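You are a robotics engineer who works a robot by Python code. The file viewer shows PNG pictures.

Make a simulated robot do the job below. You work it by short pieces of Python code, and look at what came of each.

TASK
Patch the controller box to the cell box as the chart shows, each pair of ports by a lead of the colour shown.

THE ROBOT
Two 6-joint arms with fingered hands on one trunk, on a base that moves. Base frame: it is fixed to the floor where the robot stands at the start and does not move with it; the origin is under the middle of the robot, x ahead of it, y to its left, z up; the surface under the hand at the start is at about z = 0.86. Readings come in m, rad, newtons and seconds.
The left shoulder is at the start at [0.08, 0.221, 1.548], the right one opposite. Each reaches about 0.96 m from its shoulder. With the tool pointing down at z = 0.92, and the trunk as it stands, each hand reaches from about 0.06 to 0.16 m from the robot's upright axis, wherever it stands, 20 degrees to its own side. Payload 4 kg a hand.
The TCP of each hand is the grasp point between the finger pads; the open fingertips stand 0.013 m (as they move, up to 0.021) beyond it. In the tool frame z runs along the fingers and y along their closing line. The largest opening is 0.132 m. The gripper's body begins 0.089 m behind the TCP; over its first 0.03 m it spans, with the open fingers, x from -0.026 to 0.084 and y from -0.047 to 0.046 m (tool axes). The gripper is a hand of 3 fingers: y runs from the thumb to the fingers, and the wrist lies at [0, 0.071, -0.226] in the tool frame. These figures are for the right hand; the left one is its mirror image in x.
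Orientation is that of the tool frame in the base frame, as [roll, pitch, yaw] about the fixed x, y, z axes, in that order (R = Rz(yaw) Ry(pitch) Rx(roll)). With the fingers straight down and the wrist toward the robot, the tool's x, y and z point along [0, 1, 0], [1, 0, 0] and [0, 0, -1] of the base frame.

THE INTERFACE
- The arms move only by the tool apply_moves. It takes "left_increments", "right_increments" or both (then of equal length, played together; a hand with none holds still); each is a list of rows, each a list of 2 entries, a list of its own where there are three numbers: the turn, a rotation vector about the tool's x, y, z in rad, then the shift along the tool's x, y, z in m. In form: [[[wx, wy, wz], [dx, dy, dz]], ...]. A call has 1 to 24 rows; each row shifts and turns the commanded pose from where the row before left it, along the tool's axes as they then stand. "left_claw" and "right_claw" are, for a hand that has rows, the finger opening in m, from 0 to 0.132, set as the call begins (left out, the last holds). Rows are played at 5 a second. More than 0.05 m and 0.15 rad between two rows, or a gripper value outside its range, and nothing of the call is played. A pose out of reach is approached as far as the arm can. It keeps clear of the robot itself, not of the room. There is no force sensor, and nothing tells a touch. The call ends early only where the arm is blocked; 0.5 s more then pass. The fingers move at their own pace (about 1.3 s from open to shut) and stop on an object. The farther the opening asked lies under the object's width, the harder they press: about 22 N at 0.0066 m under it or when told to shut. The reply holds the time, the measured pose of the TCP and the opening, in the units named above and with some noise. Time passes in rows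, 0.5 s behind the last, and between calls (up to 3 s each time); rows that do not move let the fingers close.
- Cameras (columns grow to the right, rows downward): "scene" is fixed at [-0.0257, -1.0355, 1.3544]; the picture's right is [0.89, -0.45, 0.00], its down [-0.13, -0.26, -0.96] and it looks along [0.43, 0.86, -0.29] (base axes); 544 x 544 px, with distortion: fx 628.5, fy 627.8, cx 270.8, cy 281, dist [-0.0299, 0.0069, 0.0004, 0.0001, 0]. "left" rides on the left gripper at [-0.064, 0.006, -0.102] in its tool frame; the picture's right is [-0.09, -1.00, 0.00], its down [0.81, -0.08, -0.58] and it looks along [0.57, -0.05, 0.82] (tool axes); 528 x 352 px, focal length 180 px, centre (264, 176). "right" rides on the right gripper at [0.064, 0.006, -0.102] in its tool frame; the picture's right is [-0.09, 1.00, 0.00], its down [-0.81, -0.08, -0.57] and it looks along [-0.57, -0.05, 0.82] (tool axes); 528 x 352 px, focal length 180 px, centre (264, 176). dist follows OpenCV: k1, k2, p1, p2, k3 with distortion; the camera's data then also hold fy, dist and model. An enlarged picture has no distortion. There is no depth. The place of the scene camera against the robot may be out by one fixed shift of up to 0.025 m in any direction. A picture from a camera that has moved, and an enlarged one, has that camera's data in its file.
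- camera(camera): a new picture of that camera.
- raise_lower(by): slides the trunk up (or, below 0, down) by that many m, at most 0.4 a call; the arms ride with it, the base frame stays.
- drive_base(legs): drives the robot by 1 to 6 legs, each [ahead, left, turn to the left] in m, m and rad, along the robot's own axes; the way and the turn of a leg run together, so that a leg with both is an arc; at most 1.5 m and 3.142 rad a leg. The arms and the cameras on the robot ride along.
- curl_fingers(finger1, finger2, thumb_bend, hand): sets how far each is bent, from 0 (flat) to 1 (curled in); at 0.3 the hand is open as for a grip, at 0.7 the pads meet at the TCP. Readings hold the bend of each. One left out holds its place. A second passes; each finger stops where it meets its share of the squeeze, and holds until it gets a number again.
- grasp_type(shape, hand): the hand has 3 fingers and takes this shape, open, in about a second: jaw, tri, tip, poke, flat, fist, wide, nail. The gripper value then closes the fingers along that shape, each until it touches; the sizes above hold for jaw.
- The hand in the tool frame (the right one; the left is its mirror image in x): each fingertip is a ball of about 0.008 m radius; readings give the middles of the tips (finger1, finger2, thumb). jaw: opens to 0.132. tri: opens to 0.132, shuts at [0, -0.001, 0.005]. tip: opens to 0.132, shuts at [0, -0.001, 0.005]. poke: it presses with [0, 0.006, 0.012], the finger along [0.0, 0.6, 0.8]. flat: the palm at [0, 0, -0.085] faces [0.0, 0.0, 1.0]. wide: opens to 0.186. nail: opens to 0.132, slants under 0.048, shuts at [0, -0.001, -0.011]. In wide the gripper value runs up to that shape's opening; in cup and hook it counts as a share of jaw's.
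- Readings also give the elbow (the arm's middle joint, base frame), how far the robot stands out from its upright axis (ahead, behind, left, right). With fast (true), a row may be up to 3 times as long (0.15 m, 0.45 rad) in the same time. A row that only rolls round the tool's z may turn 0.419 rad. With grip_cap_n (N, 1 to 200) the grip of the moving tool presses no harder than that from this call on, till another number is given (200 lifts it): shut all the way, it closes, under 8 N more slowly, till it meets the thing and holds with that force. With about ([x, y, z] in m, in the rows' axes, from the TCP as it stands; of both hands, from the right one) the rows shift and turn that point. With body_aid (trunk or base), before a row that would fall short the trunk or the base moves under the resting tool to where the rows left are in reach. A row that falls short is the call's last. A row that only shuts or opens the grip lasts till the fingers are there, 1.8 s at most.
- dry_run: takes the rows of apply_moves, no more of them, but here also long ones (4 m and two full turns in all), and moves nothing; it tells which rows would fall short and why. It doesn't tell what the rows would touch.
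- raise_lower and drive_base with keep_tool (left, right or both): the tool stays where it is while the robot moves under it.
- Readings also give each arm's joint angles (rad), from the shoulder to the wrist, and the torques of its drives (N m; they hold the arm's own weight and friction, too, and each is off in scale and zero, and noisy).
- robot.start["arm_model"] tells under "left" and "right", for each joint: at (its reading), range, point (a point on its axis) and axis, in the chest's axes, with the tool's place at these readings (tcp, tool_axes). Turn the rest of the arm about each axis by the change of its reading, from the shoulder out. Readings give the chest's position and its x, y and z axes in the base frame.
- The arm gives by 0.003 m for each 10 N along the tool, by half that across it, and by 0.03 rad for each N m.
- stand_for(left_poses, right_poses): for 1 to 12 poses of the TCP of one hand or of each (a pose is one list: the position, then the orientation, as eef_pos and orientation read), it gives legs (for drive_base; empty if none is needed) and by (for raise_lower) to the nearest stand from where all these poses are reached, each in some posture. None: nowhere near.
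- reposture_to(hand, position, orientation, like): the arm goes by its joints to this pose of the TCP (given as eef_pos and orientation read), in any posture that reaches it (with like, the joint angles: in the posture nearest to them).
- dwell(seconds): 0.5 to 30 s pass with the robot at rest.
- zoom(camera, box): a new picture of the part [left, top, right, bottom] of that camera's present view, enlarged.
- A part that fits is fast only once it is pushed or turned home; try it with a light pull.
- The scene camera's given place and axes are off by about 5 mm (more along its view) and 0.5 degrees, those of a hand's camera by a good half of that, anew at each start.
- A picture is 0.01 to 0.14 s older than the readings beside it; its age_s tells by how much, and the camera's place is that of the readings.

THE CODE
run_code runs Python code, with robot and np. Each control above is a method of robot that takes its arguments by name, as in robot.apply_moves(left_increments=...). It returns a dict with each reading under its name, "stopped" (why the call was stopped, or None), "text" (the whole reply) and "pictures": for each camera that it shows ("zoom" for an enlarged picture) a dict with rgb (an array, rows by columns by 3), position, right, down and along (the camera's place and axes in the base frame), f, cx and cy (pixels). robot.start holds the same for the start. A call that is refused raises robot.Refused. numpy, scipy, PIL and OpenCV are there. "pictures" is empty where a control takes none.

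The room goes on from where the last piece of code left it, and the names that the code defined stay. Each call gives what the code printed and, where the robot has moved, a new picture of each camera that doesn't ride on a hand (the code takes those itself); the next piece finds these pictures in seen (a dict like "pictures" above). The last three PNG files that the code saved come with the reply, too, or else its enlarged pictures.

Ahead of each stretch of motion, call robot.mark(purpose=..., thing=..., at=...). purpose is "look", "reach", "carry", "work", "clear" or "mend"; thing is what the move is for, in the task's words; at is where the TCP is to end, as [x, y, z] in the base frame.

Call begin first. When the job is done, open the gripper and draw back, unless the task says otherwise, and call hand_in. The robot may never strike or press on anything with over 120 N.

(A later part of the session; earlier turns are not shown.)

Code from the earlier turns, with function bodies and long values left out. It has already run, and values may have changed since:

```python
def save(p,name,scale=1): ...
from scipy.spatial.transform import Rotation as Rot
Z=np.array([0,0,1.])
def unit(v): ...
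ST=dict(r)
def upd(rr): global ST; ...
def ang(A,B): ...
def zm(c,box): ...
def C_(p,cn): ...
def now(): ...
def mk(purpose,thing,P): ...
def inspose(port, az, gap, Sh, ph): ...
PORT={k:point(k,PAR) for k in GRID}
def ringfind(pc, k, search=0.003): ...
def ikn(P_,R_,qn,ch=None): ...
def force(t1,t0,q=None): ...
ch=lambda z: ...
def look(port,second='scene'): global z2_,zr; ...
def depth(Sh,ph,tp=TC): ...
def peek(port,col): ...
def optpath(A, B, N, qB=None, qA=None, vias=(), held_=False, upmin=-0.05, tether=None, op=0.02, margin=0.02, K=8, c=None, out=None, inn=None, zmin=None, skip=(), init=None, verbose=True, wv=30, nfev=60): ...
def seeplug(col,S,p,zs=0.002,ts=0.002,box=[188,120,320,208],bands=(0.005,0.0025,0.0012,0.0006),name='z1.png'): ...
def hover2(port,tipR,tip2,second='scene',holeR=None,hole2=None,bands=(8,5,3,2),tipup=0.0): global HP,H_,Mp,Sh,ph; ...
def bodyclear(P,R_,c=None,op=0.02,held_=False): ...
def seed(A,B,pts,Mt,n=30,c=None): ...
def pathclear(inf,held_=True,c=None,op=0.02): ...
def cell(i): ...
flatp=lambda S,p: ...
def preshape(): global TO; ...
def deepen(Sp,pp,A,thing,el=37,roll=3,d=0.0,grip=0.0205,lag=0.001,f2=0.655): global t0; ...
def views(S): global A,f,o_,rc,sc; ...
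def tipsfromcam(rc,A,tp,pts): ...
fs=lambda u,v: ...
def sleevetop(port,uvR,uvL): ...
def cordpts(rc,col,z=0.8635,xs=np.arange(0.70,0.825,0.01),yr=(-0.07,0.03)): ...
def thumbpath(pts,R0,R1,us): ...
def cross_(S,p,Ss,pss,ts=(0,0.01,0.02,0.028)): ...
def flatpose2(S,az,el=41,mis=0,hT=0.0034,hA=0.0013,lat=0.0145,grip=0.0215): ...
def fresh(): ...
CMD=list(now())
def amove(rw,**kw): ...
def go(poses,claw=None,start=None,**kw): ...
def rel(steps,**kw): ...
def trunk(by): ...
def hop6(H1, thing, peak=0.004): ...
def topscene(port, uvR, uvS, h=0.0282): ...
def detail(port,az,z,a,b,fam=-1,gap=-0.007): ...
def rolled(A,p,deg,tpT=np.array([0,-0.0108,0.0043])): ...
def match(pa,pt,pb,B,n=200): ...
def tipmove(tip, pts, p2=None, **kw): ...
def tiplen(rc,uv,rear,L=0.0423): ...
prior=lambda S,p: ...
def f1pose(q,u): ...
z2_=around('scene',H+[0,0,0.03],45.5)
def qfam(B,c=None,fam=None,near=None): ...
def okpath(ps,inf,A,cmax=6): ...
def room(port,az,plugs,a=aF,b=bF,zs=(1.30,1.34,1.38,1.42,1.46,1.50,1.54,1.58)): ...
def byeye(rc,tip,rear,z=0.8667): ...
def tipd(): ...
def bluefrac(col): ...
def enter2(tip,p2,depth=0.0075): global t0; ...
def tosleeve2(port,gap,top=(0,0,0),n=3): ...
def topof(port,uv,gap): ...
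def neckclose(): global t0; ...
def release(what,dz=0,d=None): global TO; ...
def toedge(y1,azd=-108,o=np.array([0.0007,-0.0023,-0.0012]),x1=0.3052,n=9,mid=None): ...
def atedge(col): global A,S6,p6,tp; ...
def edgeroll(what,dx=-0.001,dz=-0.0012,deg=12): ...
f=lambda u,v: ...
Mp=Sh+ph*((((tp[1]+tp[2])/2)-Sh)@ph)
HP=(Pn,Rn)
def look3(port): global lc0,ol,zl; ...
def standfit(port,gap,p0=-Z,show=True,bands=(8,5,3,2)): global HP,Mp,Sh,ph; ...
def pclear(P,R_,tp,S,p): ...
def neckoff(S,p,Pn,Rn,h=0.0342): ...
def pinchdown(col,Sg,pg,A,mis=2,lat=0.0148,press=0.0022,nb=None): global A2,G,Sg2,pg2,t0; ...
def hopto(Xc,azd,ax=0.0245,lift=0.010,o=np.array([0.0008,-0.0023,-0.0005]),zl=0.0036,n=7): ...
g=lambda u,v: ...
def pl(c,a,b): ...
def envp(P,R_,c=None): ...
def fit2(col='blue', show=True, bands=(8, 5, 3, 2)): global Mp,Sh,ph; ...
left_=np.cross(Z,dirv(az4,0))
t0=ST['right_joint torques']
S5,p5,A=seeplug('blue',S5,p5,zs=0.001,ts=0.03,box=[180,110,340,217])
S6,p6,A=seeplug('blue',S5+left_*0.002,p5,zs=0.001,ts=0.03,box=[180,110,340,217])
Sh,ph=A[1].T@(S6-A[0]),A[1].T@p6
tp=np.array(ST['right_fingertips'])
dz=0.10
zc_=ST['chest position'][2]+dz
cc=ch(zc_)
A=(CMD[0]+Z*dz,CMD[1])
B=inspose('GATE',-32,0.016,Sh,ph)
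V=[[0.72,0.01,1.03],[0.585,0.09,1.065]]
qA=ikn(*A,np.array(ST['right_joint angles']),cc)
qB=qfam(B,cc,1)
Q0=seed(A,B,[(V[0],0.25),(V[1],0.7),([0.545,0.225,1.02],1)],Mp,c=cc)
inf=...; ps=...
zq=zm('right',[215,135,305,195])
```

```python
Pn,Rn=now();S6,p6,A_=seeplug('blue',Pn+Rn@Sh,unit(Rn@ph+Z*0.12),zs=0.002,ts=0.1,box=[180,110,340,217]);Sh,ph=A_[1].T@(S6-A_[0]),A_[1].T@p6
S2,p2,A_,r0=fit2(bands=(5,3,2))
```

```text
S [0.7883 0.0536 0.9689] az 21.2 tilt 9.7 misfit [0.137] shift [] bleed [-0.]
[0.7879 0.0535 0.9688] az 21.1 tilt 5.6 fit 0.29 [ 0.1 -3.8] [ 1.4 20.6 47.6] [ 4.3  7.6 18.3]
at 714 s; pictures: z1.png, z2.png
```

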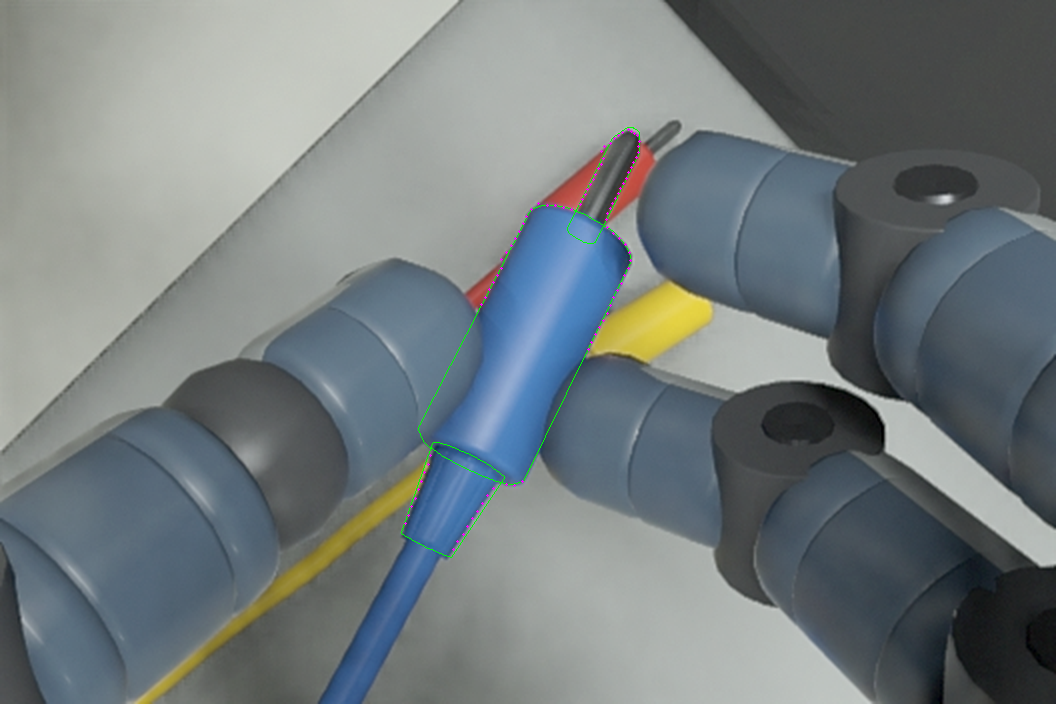

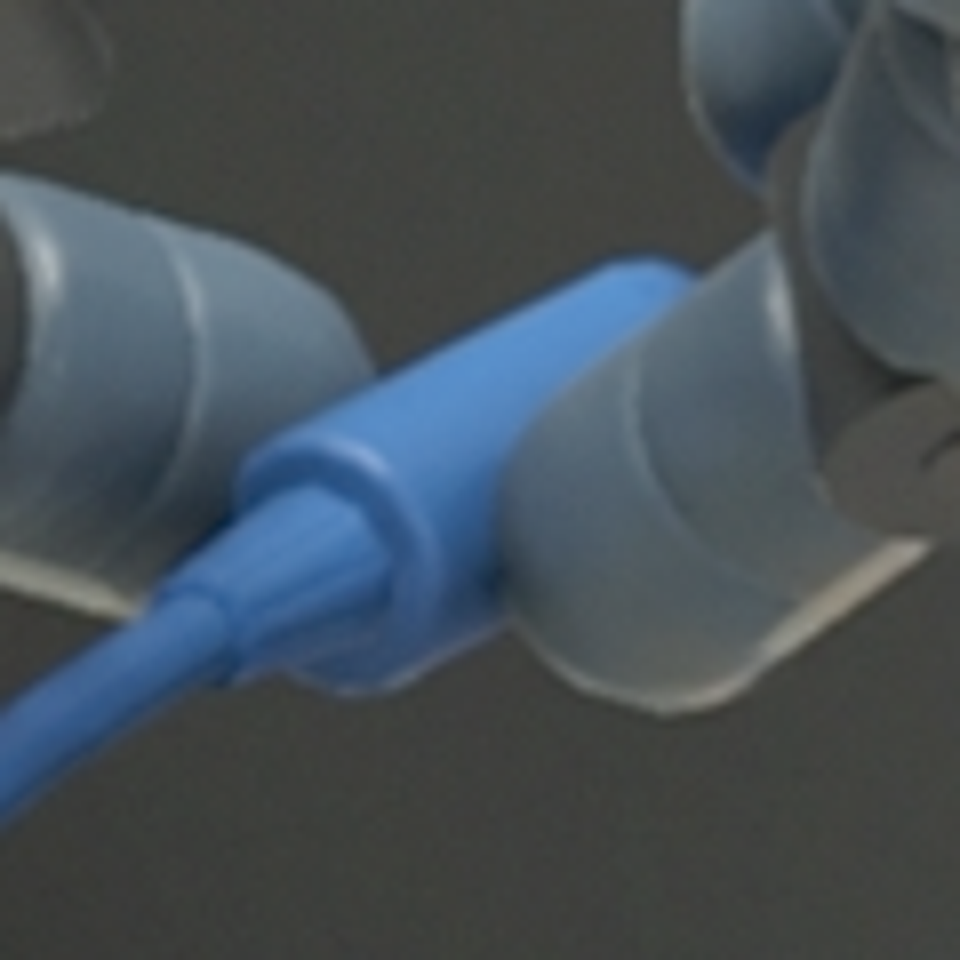

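```python
if okpath(ps,inf,tuple(CMD)): go(ps);print(ST['right_fingertips'],tipd())
```

```text
right 21 rows; far: [] min margin 0.14 max step 0.16 end q [-0.21  0.61  0.    0.82  1.35 -1.57  2.01]
right clear {'table': (0.08, 20, 0), 'back': (0.108, 0, 0), 'left': (0.239, 20, 2), 'cell': (0.02, 20, 0), 'ctrl': (0.053, 20, 2), 'chart': (0.032, 0, 2)}
every row is in reach
t 718.6 err [-0.4 -0.5  0.3] to CMD [-0.4 -0.5  0.3] [ 0.001 -0.004  0.001] cz 1.4608
[[0.0121, 0.0213, 0.0048], [-0.0116, 0.0076, 0.0026], [-0.0004, -0.0127, 0.0046]] 23.270797150076316
at 719 s; pictures: scene
```

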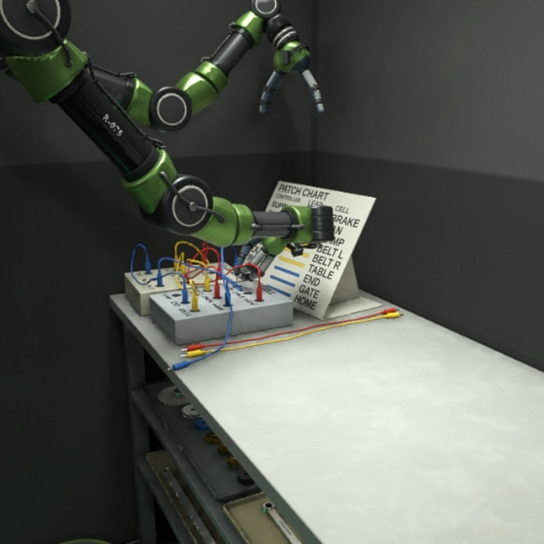

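```python
look3('GATE')
```

```text
crop origin (384, 408)
left origin (400, 212)
at 719 s; pictures: z1.png, z2.png, z3.png
```

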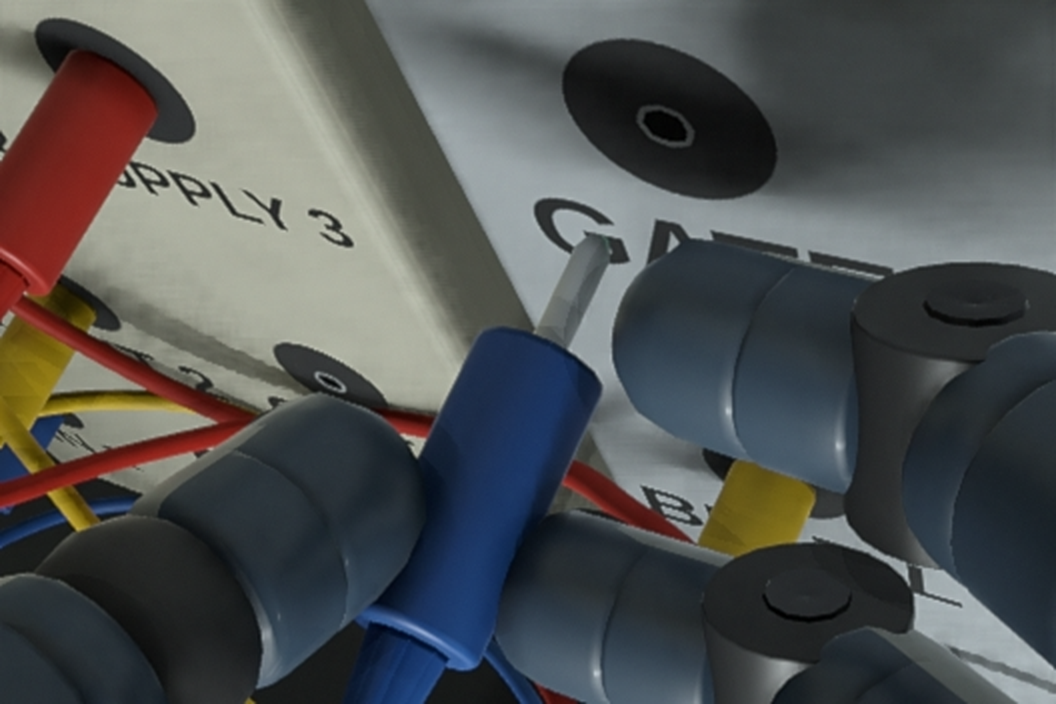

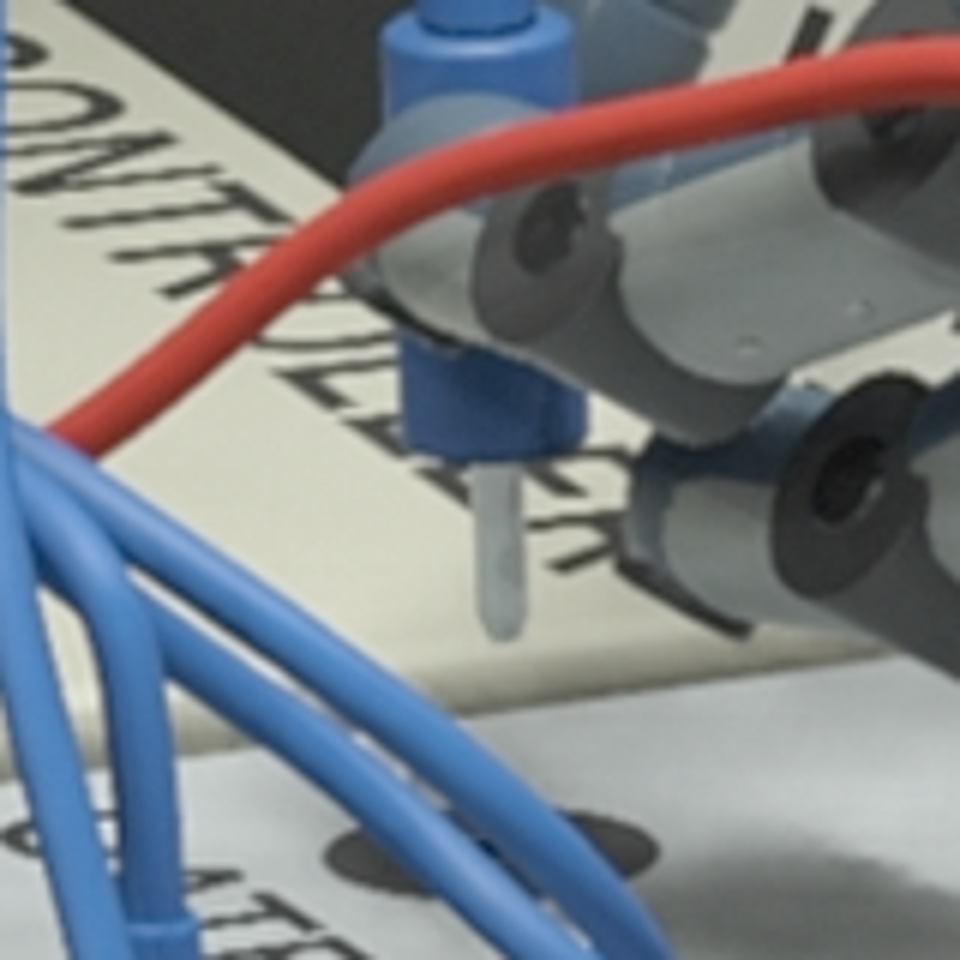

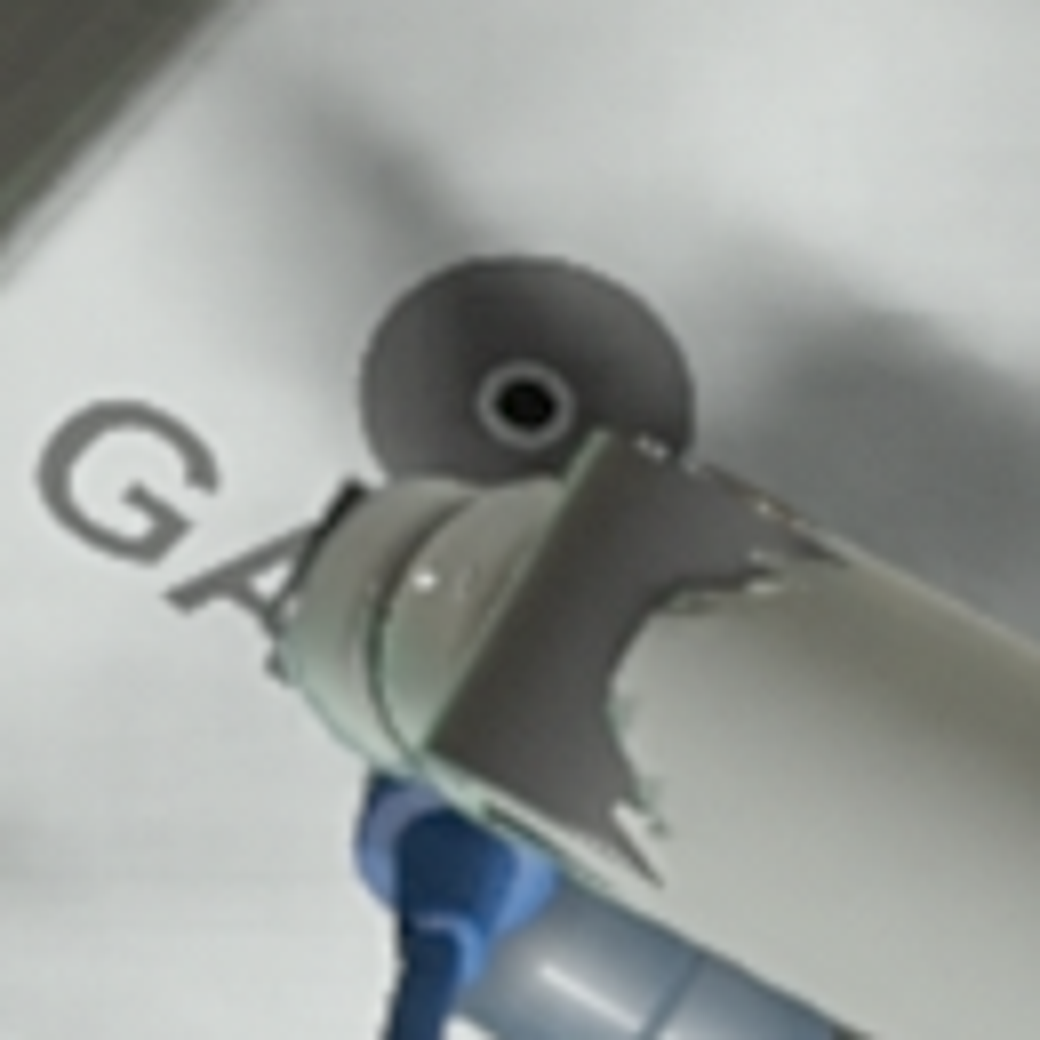

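```python
H=PORT['GATE'];f=lambda u,v:(384+u/3,408+v/3)
s0=C_(z2_,'scene');print(ringfind(s0,'GATE',0.004),f(492,853))
tip,p2=hover2('GATE',(599,236),f(502,641),hole2=f(492,853))
print(np.round((HP[0]+np.array(ST['right_fingertips'])@HP[1].T-H)*1e3).tolist())
```

```text
(array([547.3782, 692.1897]), np.float64(0.6527777777777778)) (548.0, 692.3333333333333)
ports ['HOME', 'GATE', 'TABLE', 'SUPPLY 3'] [ 0.0011 -0.0009 -0.0006  0.0003  0.0004  0.0013] res 0.6
tip by eye [ 1.1822  0.4435 14.1294] 0.0
tip [ 1.2344  0.3364 13.8223] p [ 0.0273  0.0156 -0.9995] fit 0.22 [[39, 9, 36], [21, 3, 38]] d,grip,angle [ 0.5 20.3 46.6] finger 1 over shoulder -10.0
[[10.0, -18.0, 26.0], [-5.0, -10.0, 47.0], [8.0, 10.0, 49.0]]
at 719 s; pictures: z1.png, z2.png
```

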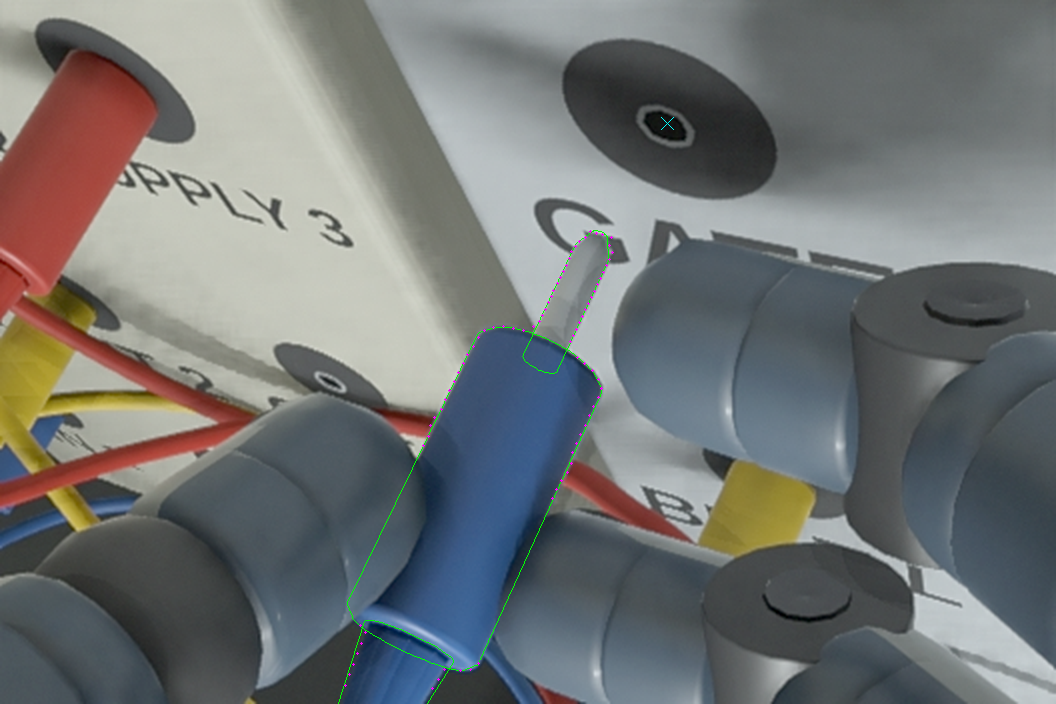

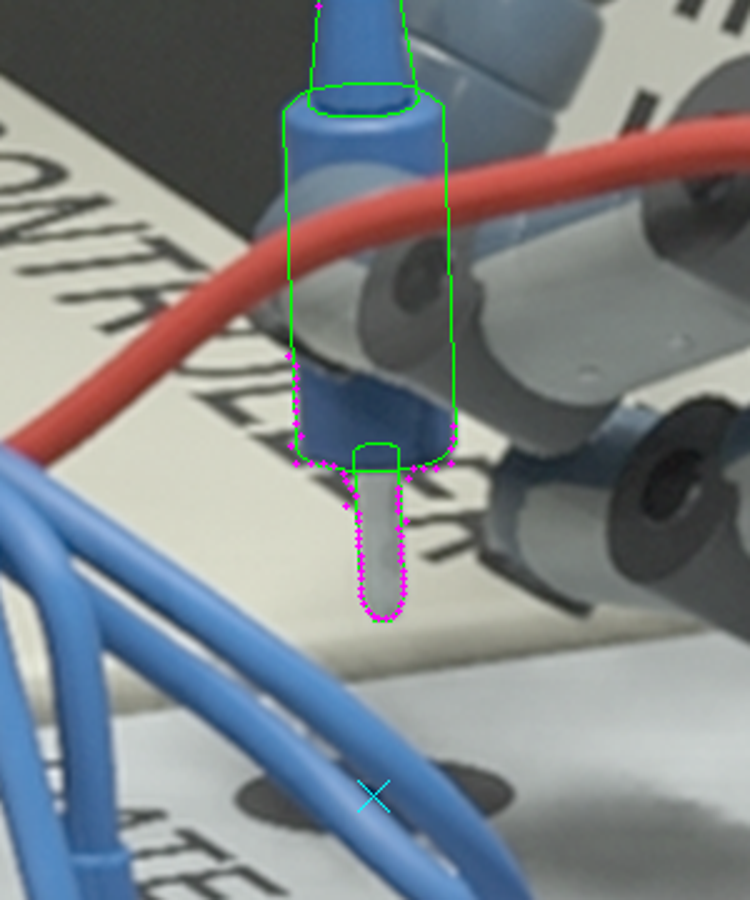

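```python
Pn,Rn=HP;R1=Rot.from_rotvec(np.cross(p2,-Z)).as_matrix()@Rn
for y in(0.021,0.017,0.015,0.013,0.011):
    X=R1@(np.array([0.012,y,0.0049])-Sh);print(y,np.round(X*1e3,1),'radial %.1f'%(np.linalg.norm(X[:2])*1e3))
mk('work','plug into GATE',CMD[0]-Z*0.02)
r=upd(robot.curl_fingers(finger1=0.66,hand='right'));print(r['right_fingertips'],r['right_bend'])
tip1=tipmove(tip,np.array([[0.8,0.2,11],[0.2,0,6],[0,0,3.0]])/1e3,p2);print(tipd())
```

```text
0.021 [  9.3 -17.9  -1.5] radial 20.2
0.017 [ 10.3 -14.5   0.3] radial 17.8
0.015 [ 10.8 -12.8   1.2] radial 16.7
0.013 [ 11.2 -11.    2.2] radial 15.8
0.011 [11.7 -9.3  3.1] radial 15.0
[[0.0117, 0.0151, 0.0053], [-0.0125, 0.0087, 0.0048], [0.0003, -0.0106, 0.0043]] [0.66, 0.7, 0.7]
t 720.5 err [-0.1  1.2 -1.7] to CMD [-0.1  1.2 -1.7] [ 0.004  0.001 -0.003] cz 1.4608
[[0.0117, 0.0151, 0.0053], [-0.0121, 0.0098, 0.0051], [-0.0004, -0.0102, 0.0039]]
23.201939574095956
at 721 s; pictures: scene
```

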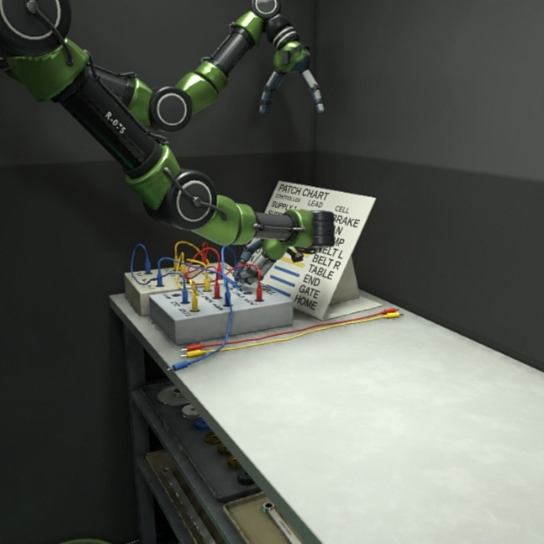

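```python
look('GATE')
```

```text
crop origin (384, 408)
at 721 s; pictures: z1.png, z2.png
```

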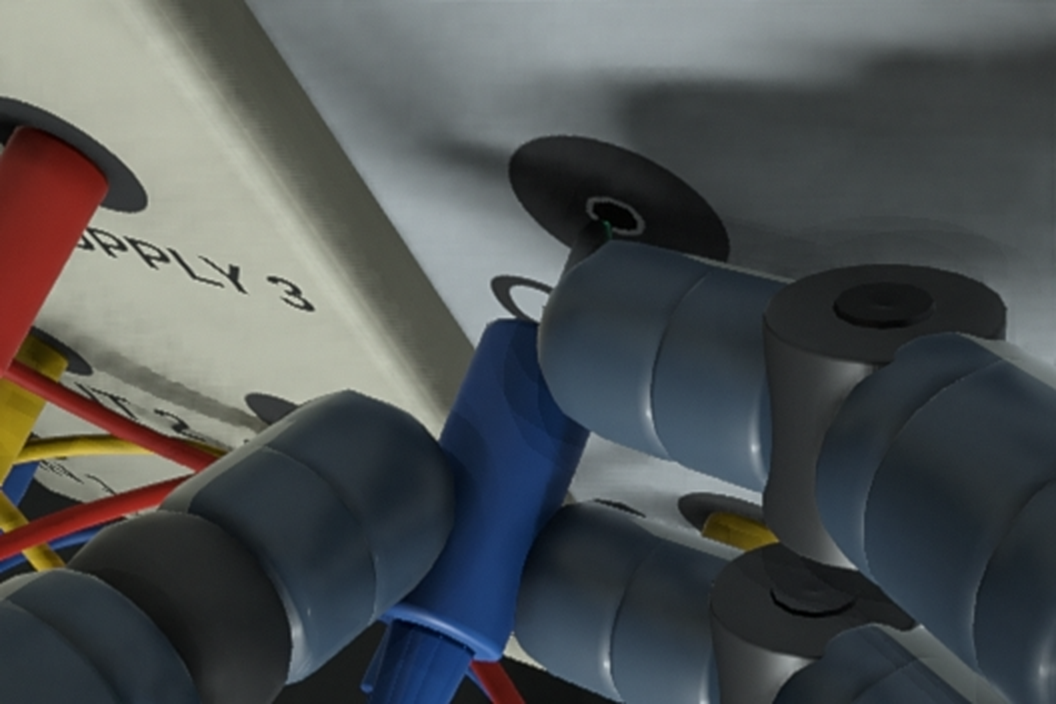

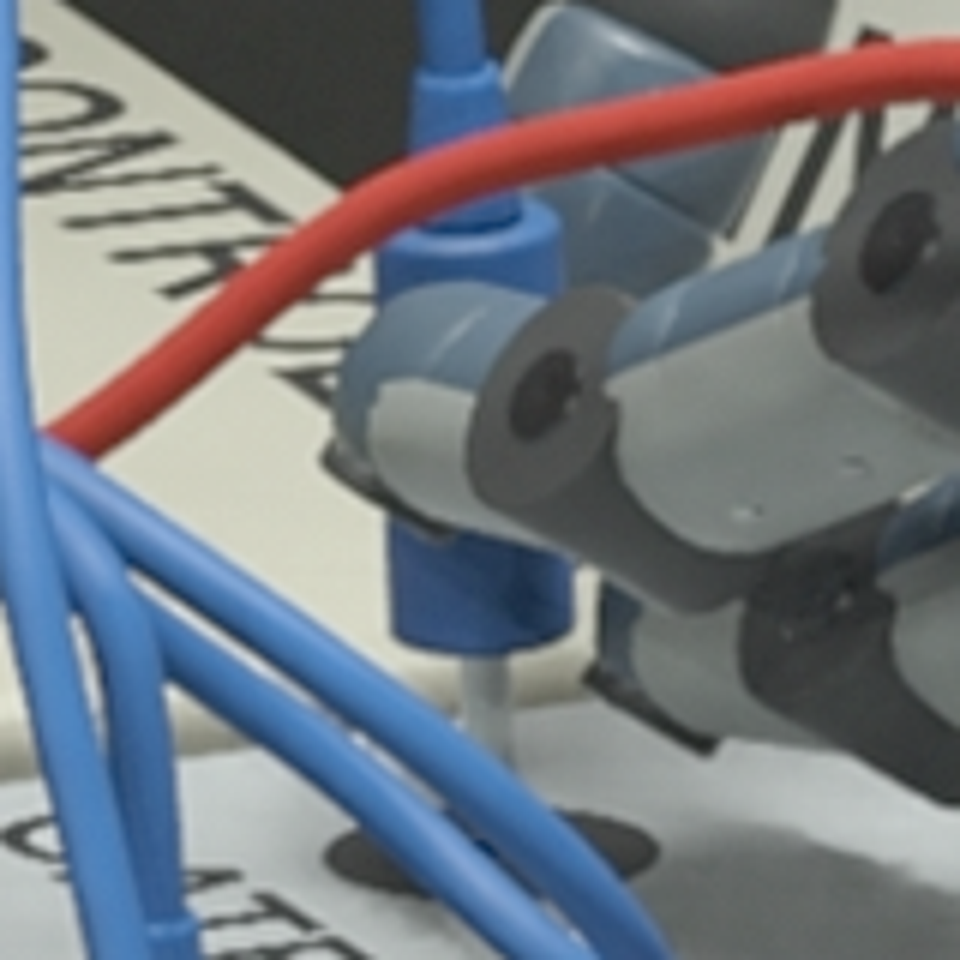

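```python
tip,p2=hover2('GATE',(603,222),f(489,833),hole2=f(491.5,853))
print(np.round((HP[0]+np.array(ST['right_fingertips'])@HP[1].T-H)*1e3).tolist())
```

```text
ports ['HOME', 'GATE', 'TABLE', 'SUPPLY 3'] [ 0.0015 -0.001   0.0001  0.0001 -0.0001  0.0001] res 0.7
tip by eye [0.1468 0.8019 1.2321] 0.1
tip [0.2587 0.787  1.1302] p [ 0.031  0.031 -0.999] fit 0.26 [[24, 9, 10], [21, 7, 30]] d,grip,angle [ 1.2 20.3 47. ] finger 1 over shoulder -5.8
[[11.0, -12.0, 18.0], [-7.0, -10.0, 34.0], [8.0, 8.0, 37.0]]
at 721 s; pictures: z1.png, z2.png
```

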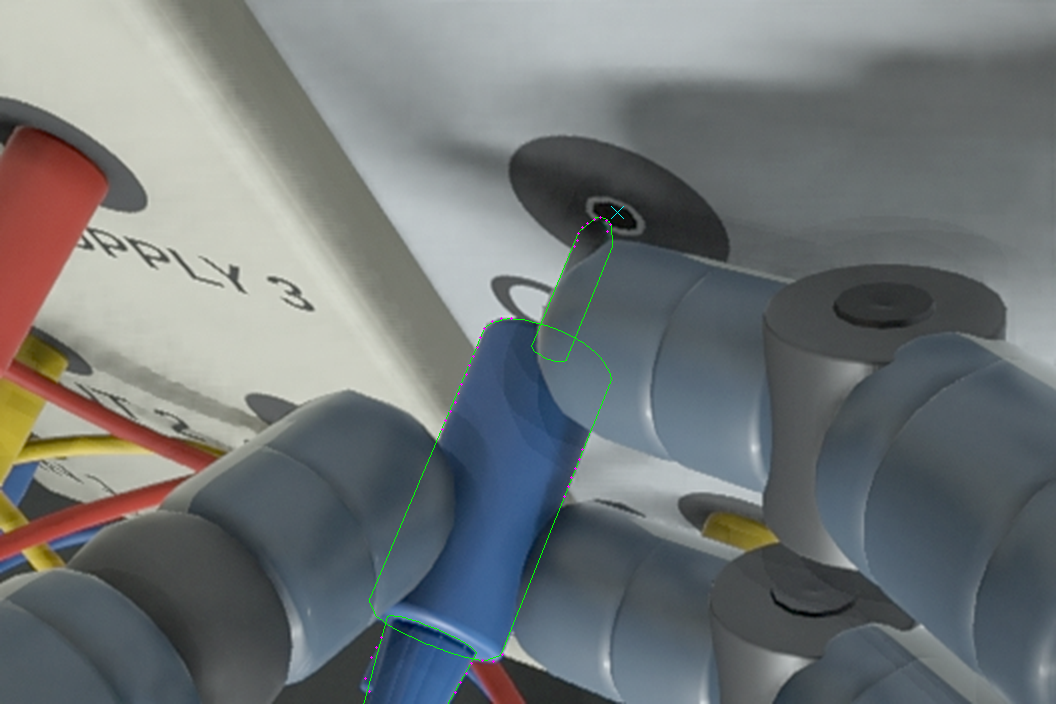

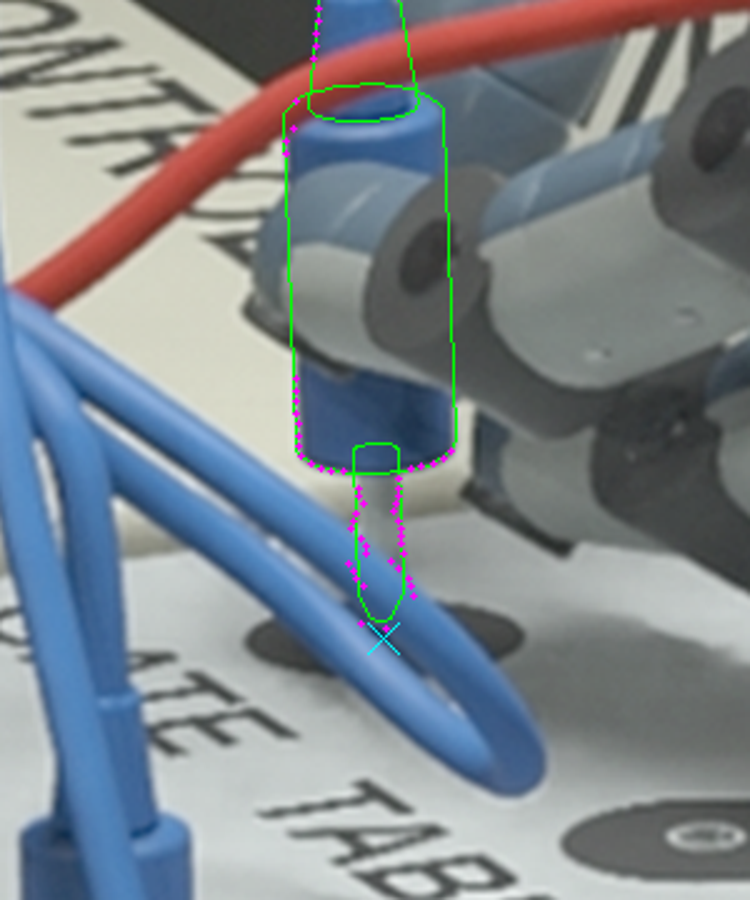

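```python
enter2(tip,p2,0.0078)
```

```text
t 722.1 err [ 1.6 -0.  -0.1] to CMD [ 1.6 -0.  -0.1] [-0.001  0.001 -0.002] cz 1.4608
[[0.0117, 0.0151, 0.0053], [-0.0121, 0.0098, 0.0051], [-0.0004, -0.0102, 0.0039]] [ 0.566  -0.8699 -2.2983]
at 722 s; pictures: scene
```

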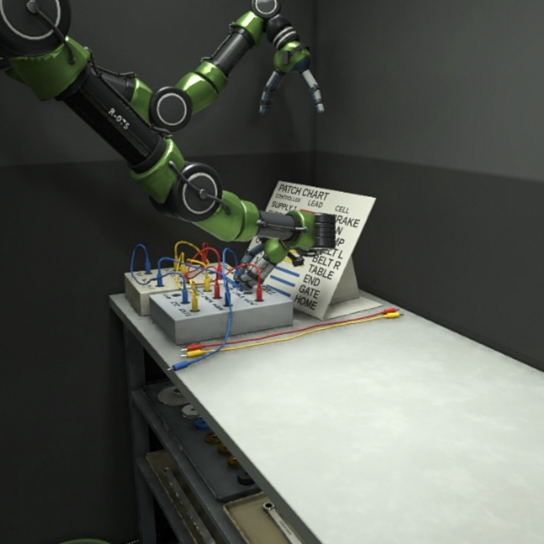

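```python
g=peek('GATE','blue')
```

```text
gap by scene [-2.1, 3.8, -0.9] ring 0.46
at 722 s; pictures: z1.png, z2.png
```

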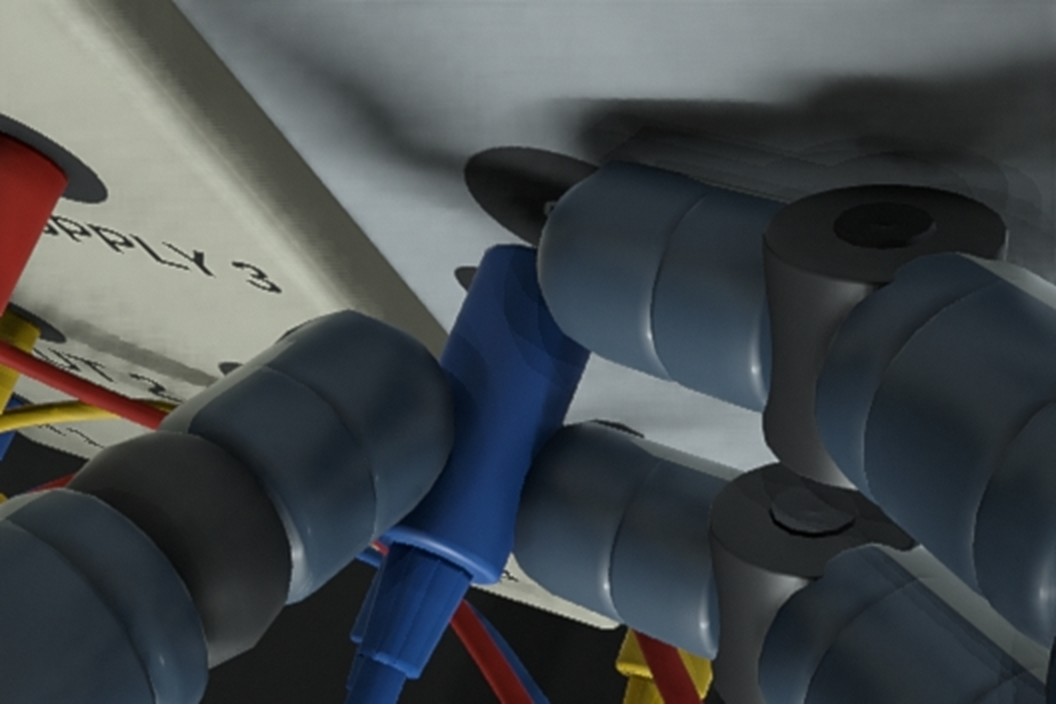

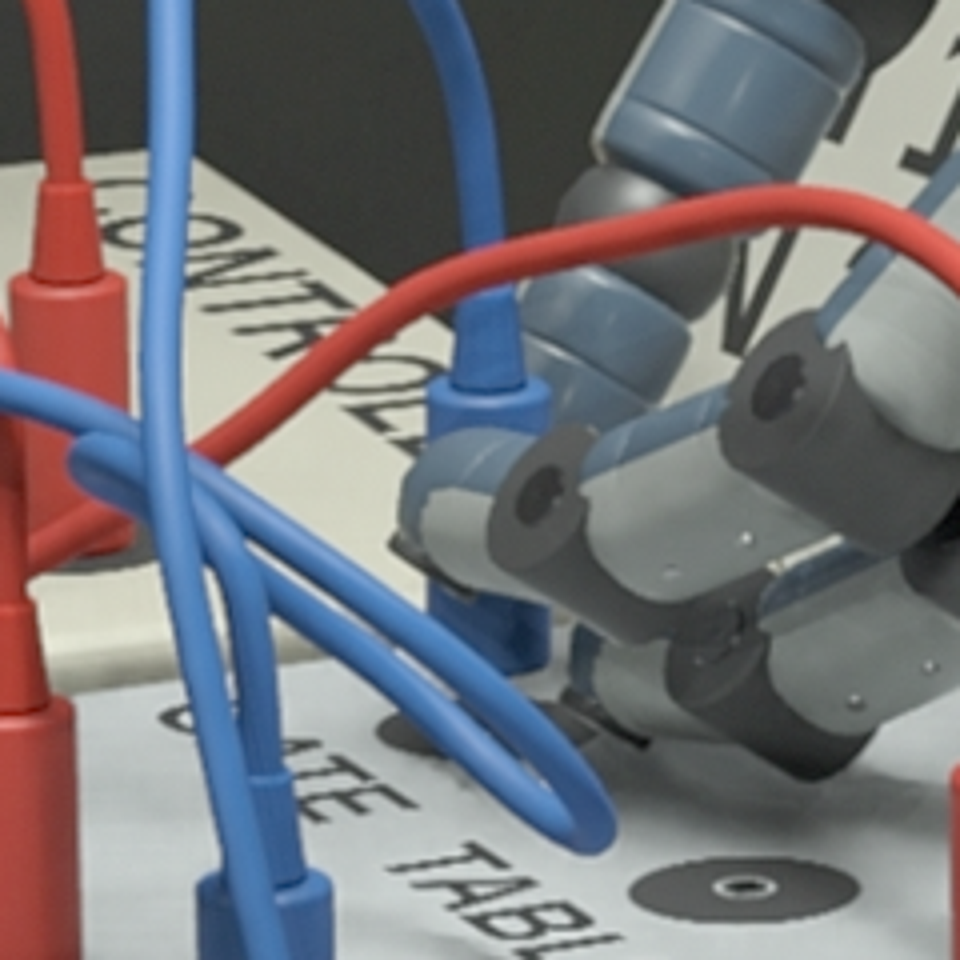

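```python
tosleeve2('GATE',0.0098)
```

```text
ring not seen
shift [-1.6375  3.8313 16.6388] turn 1.2
t 724.7 err [-0.1 -0.4 -0.4] to CMD [-0.1 -0.4 -0.4] [ 0.    -0.004 -0.002] cz 1.4608
at 725 s; pictures: scene, 3029_zoom.png, 3030_zoom.png, 3031_zoom.png
```

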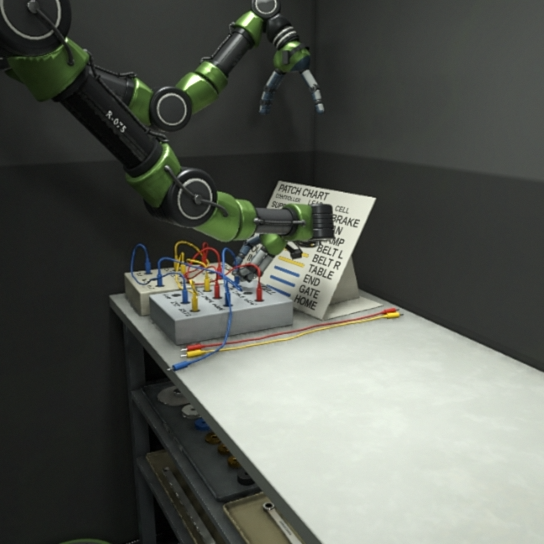

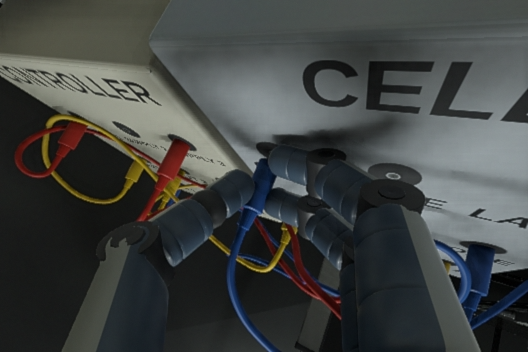

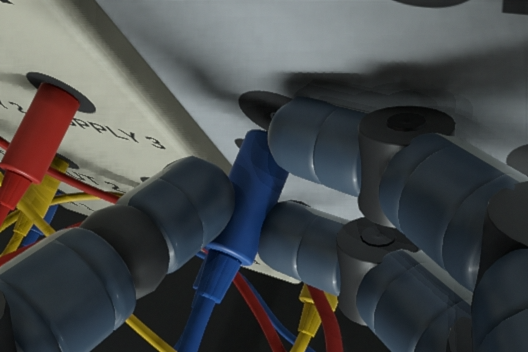

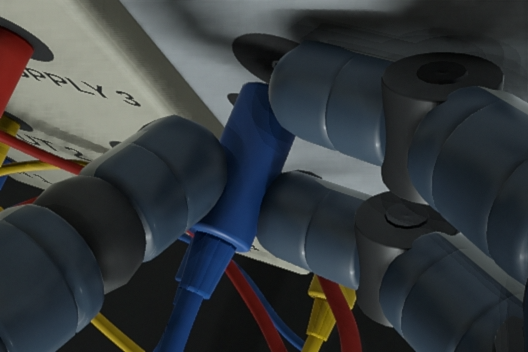

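```python
S2,p2=standfit('GATE',0.007,p0=-Z,bands=(10,6,3,2));Pn,Rn=HP;dv,u,n=neckoff(S2,p2,Pn,Rn);print(pclear(Pn,Rn,ST['right_fingertips'],S2,p2))
```

```text
rings 0.82 0.36 shoulder [-0.1  0.3  6.2] p [ 0.0242 -0.0131 -0.9996] fit 0.49 [[54, 18, 16], [36, 4, 33], [22, 4, 0]] [-0.5 37.1 48.1]
[[7.9, -14.6, 23.3], [-10.7, -14.8, 38.5], [10.4, 21.5, 48.2]]
to go: along -0.2 across 0.9 up -3.8 line tilt 1.4
([3.3, 5.6, 12.0], np.float64(15.3))
at 725 s; pictures: z1.png, z2.png, z3.png
```

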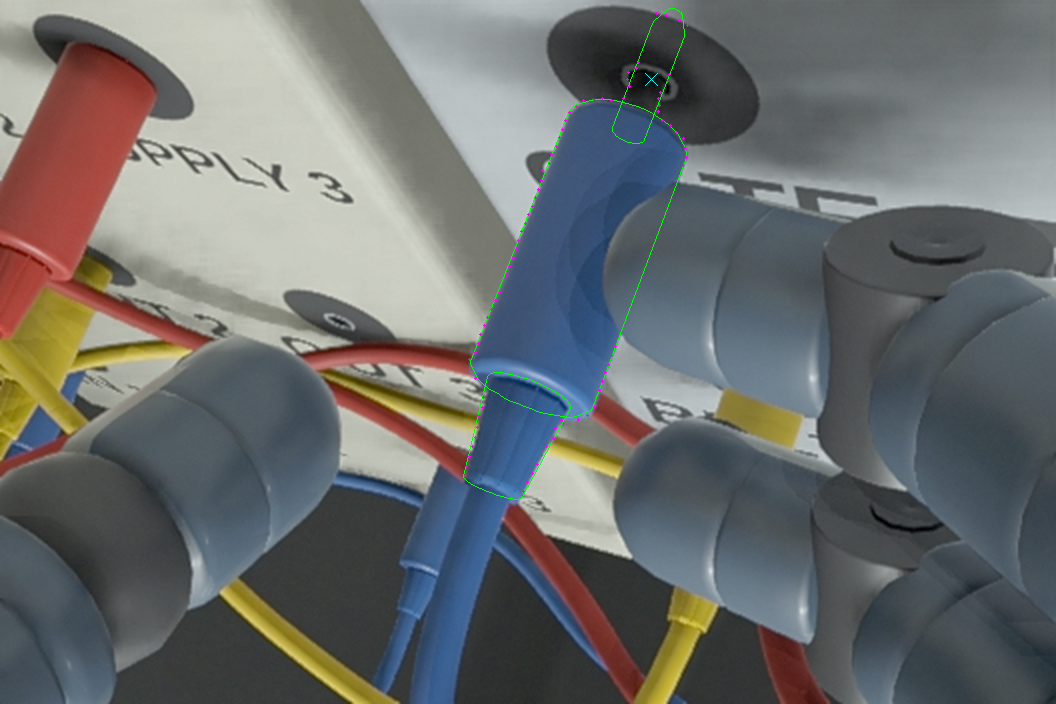

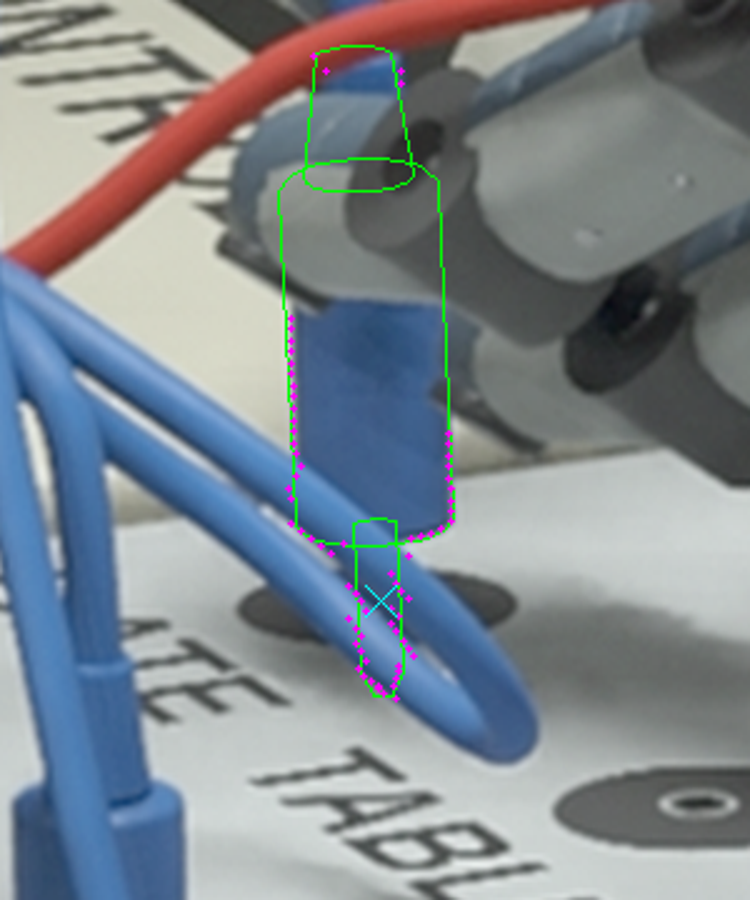

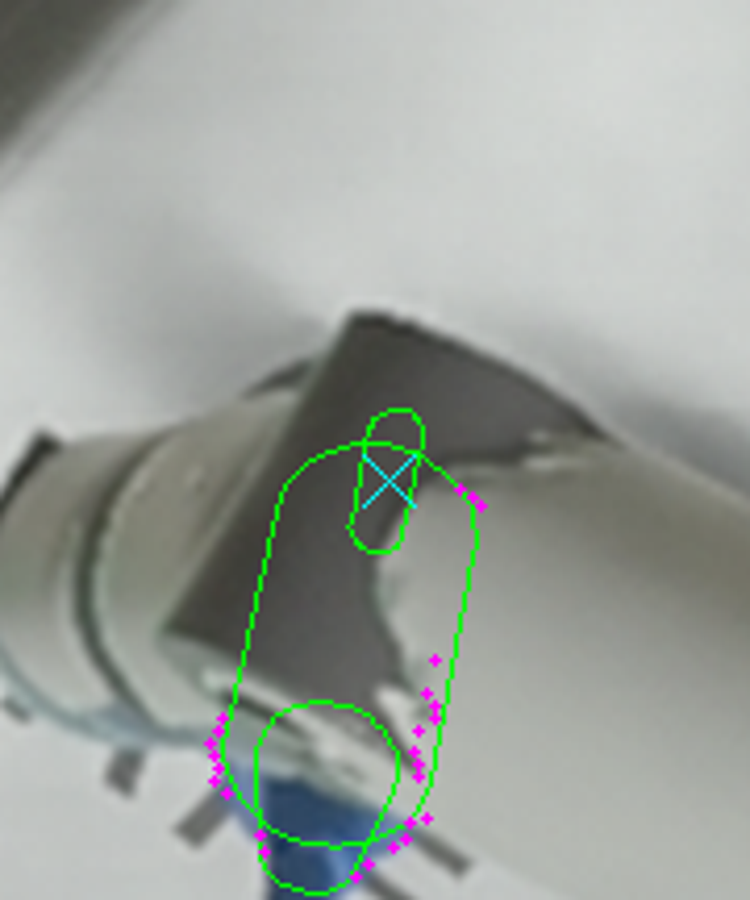

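```python
neckclose()
if 15<tipd()<22: rel([n*0.0005-Z*0.002,n*0.0003-Z*0.004,-Z*0.004,-Z*0.0035,-Z*0.0025]);print(force(ST['right_joint torques'],t0))
```

```text
[[0.0121, 0.0212, 0.0052], [-0.0126, 0.0096, 0.0069], [0.0001, -0.003, 0.0015]] 18.7
t 727.8 None moved [ 0.5006  0.4177 -9.7967] asked [ -0.6248   0.4991 -16.0216] to CMD [1.4 0.1 5.4] [[0.0121, 0.0212, 0.0052], [-0.012, 0.0061, 0.0038], [-0.0003, -0.0074, 0.0038]] [0.62, 0.71, 0.7]
[  2.2058   0.134  -15.4467]
at 728 s; pictures: scene, 3041_zoom.png, 3043_zoom.png, 3044_zoom.png
```

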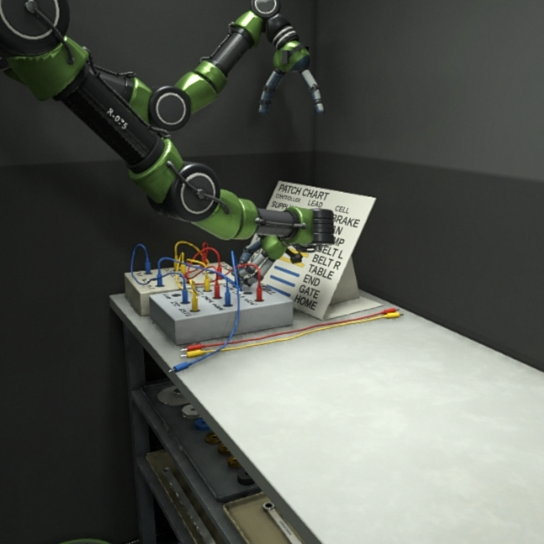

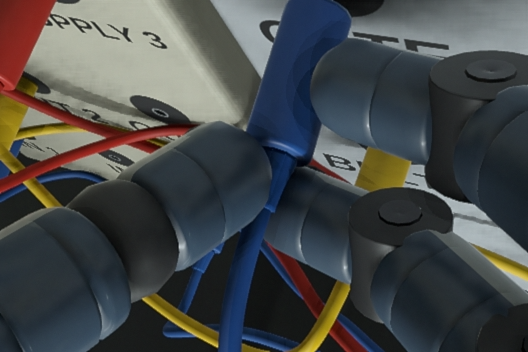

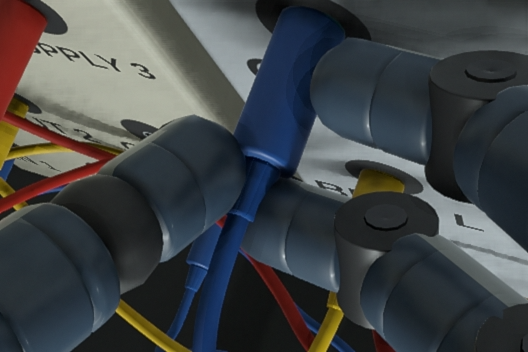

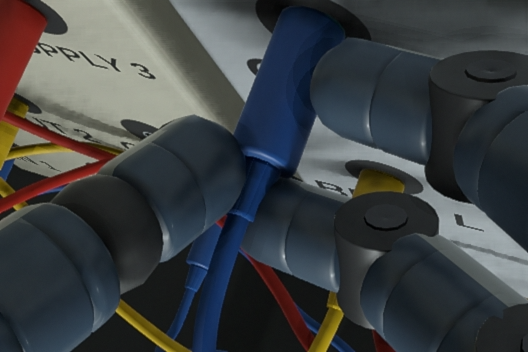

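```python
g=peek('GATE','blue')
```

```text
gap by scene [-2.2, -3.0, -0.4] ring 0.57
at 728 s; pictures: z1.png, z2.png
```

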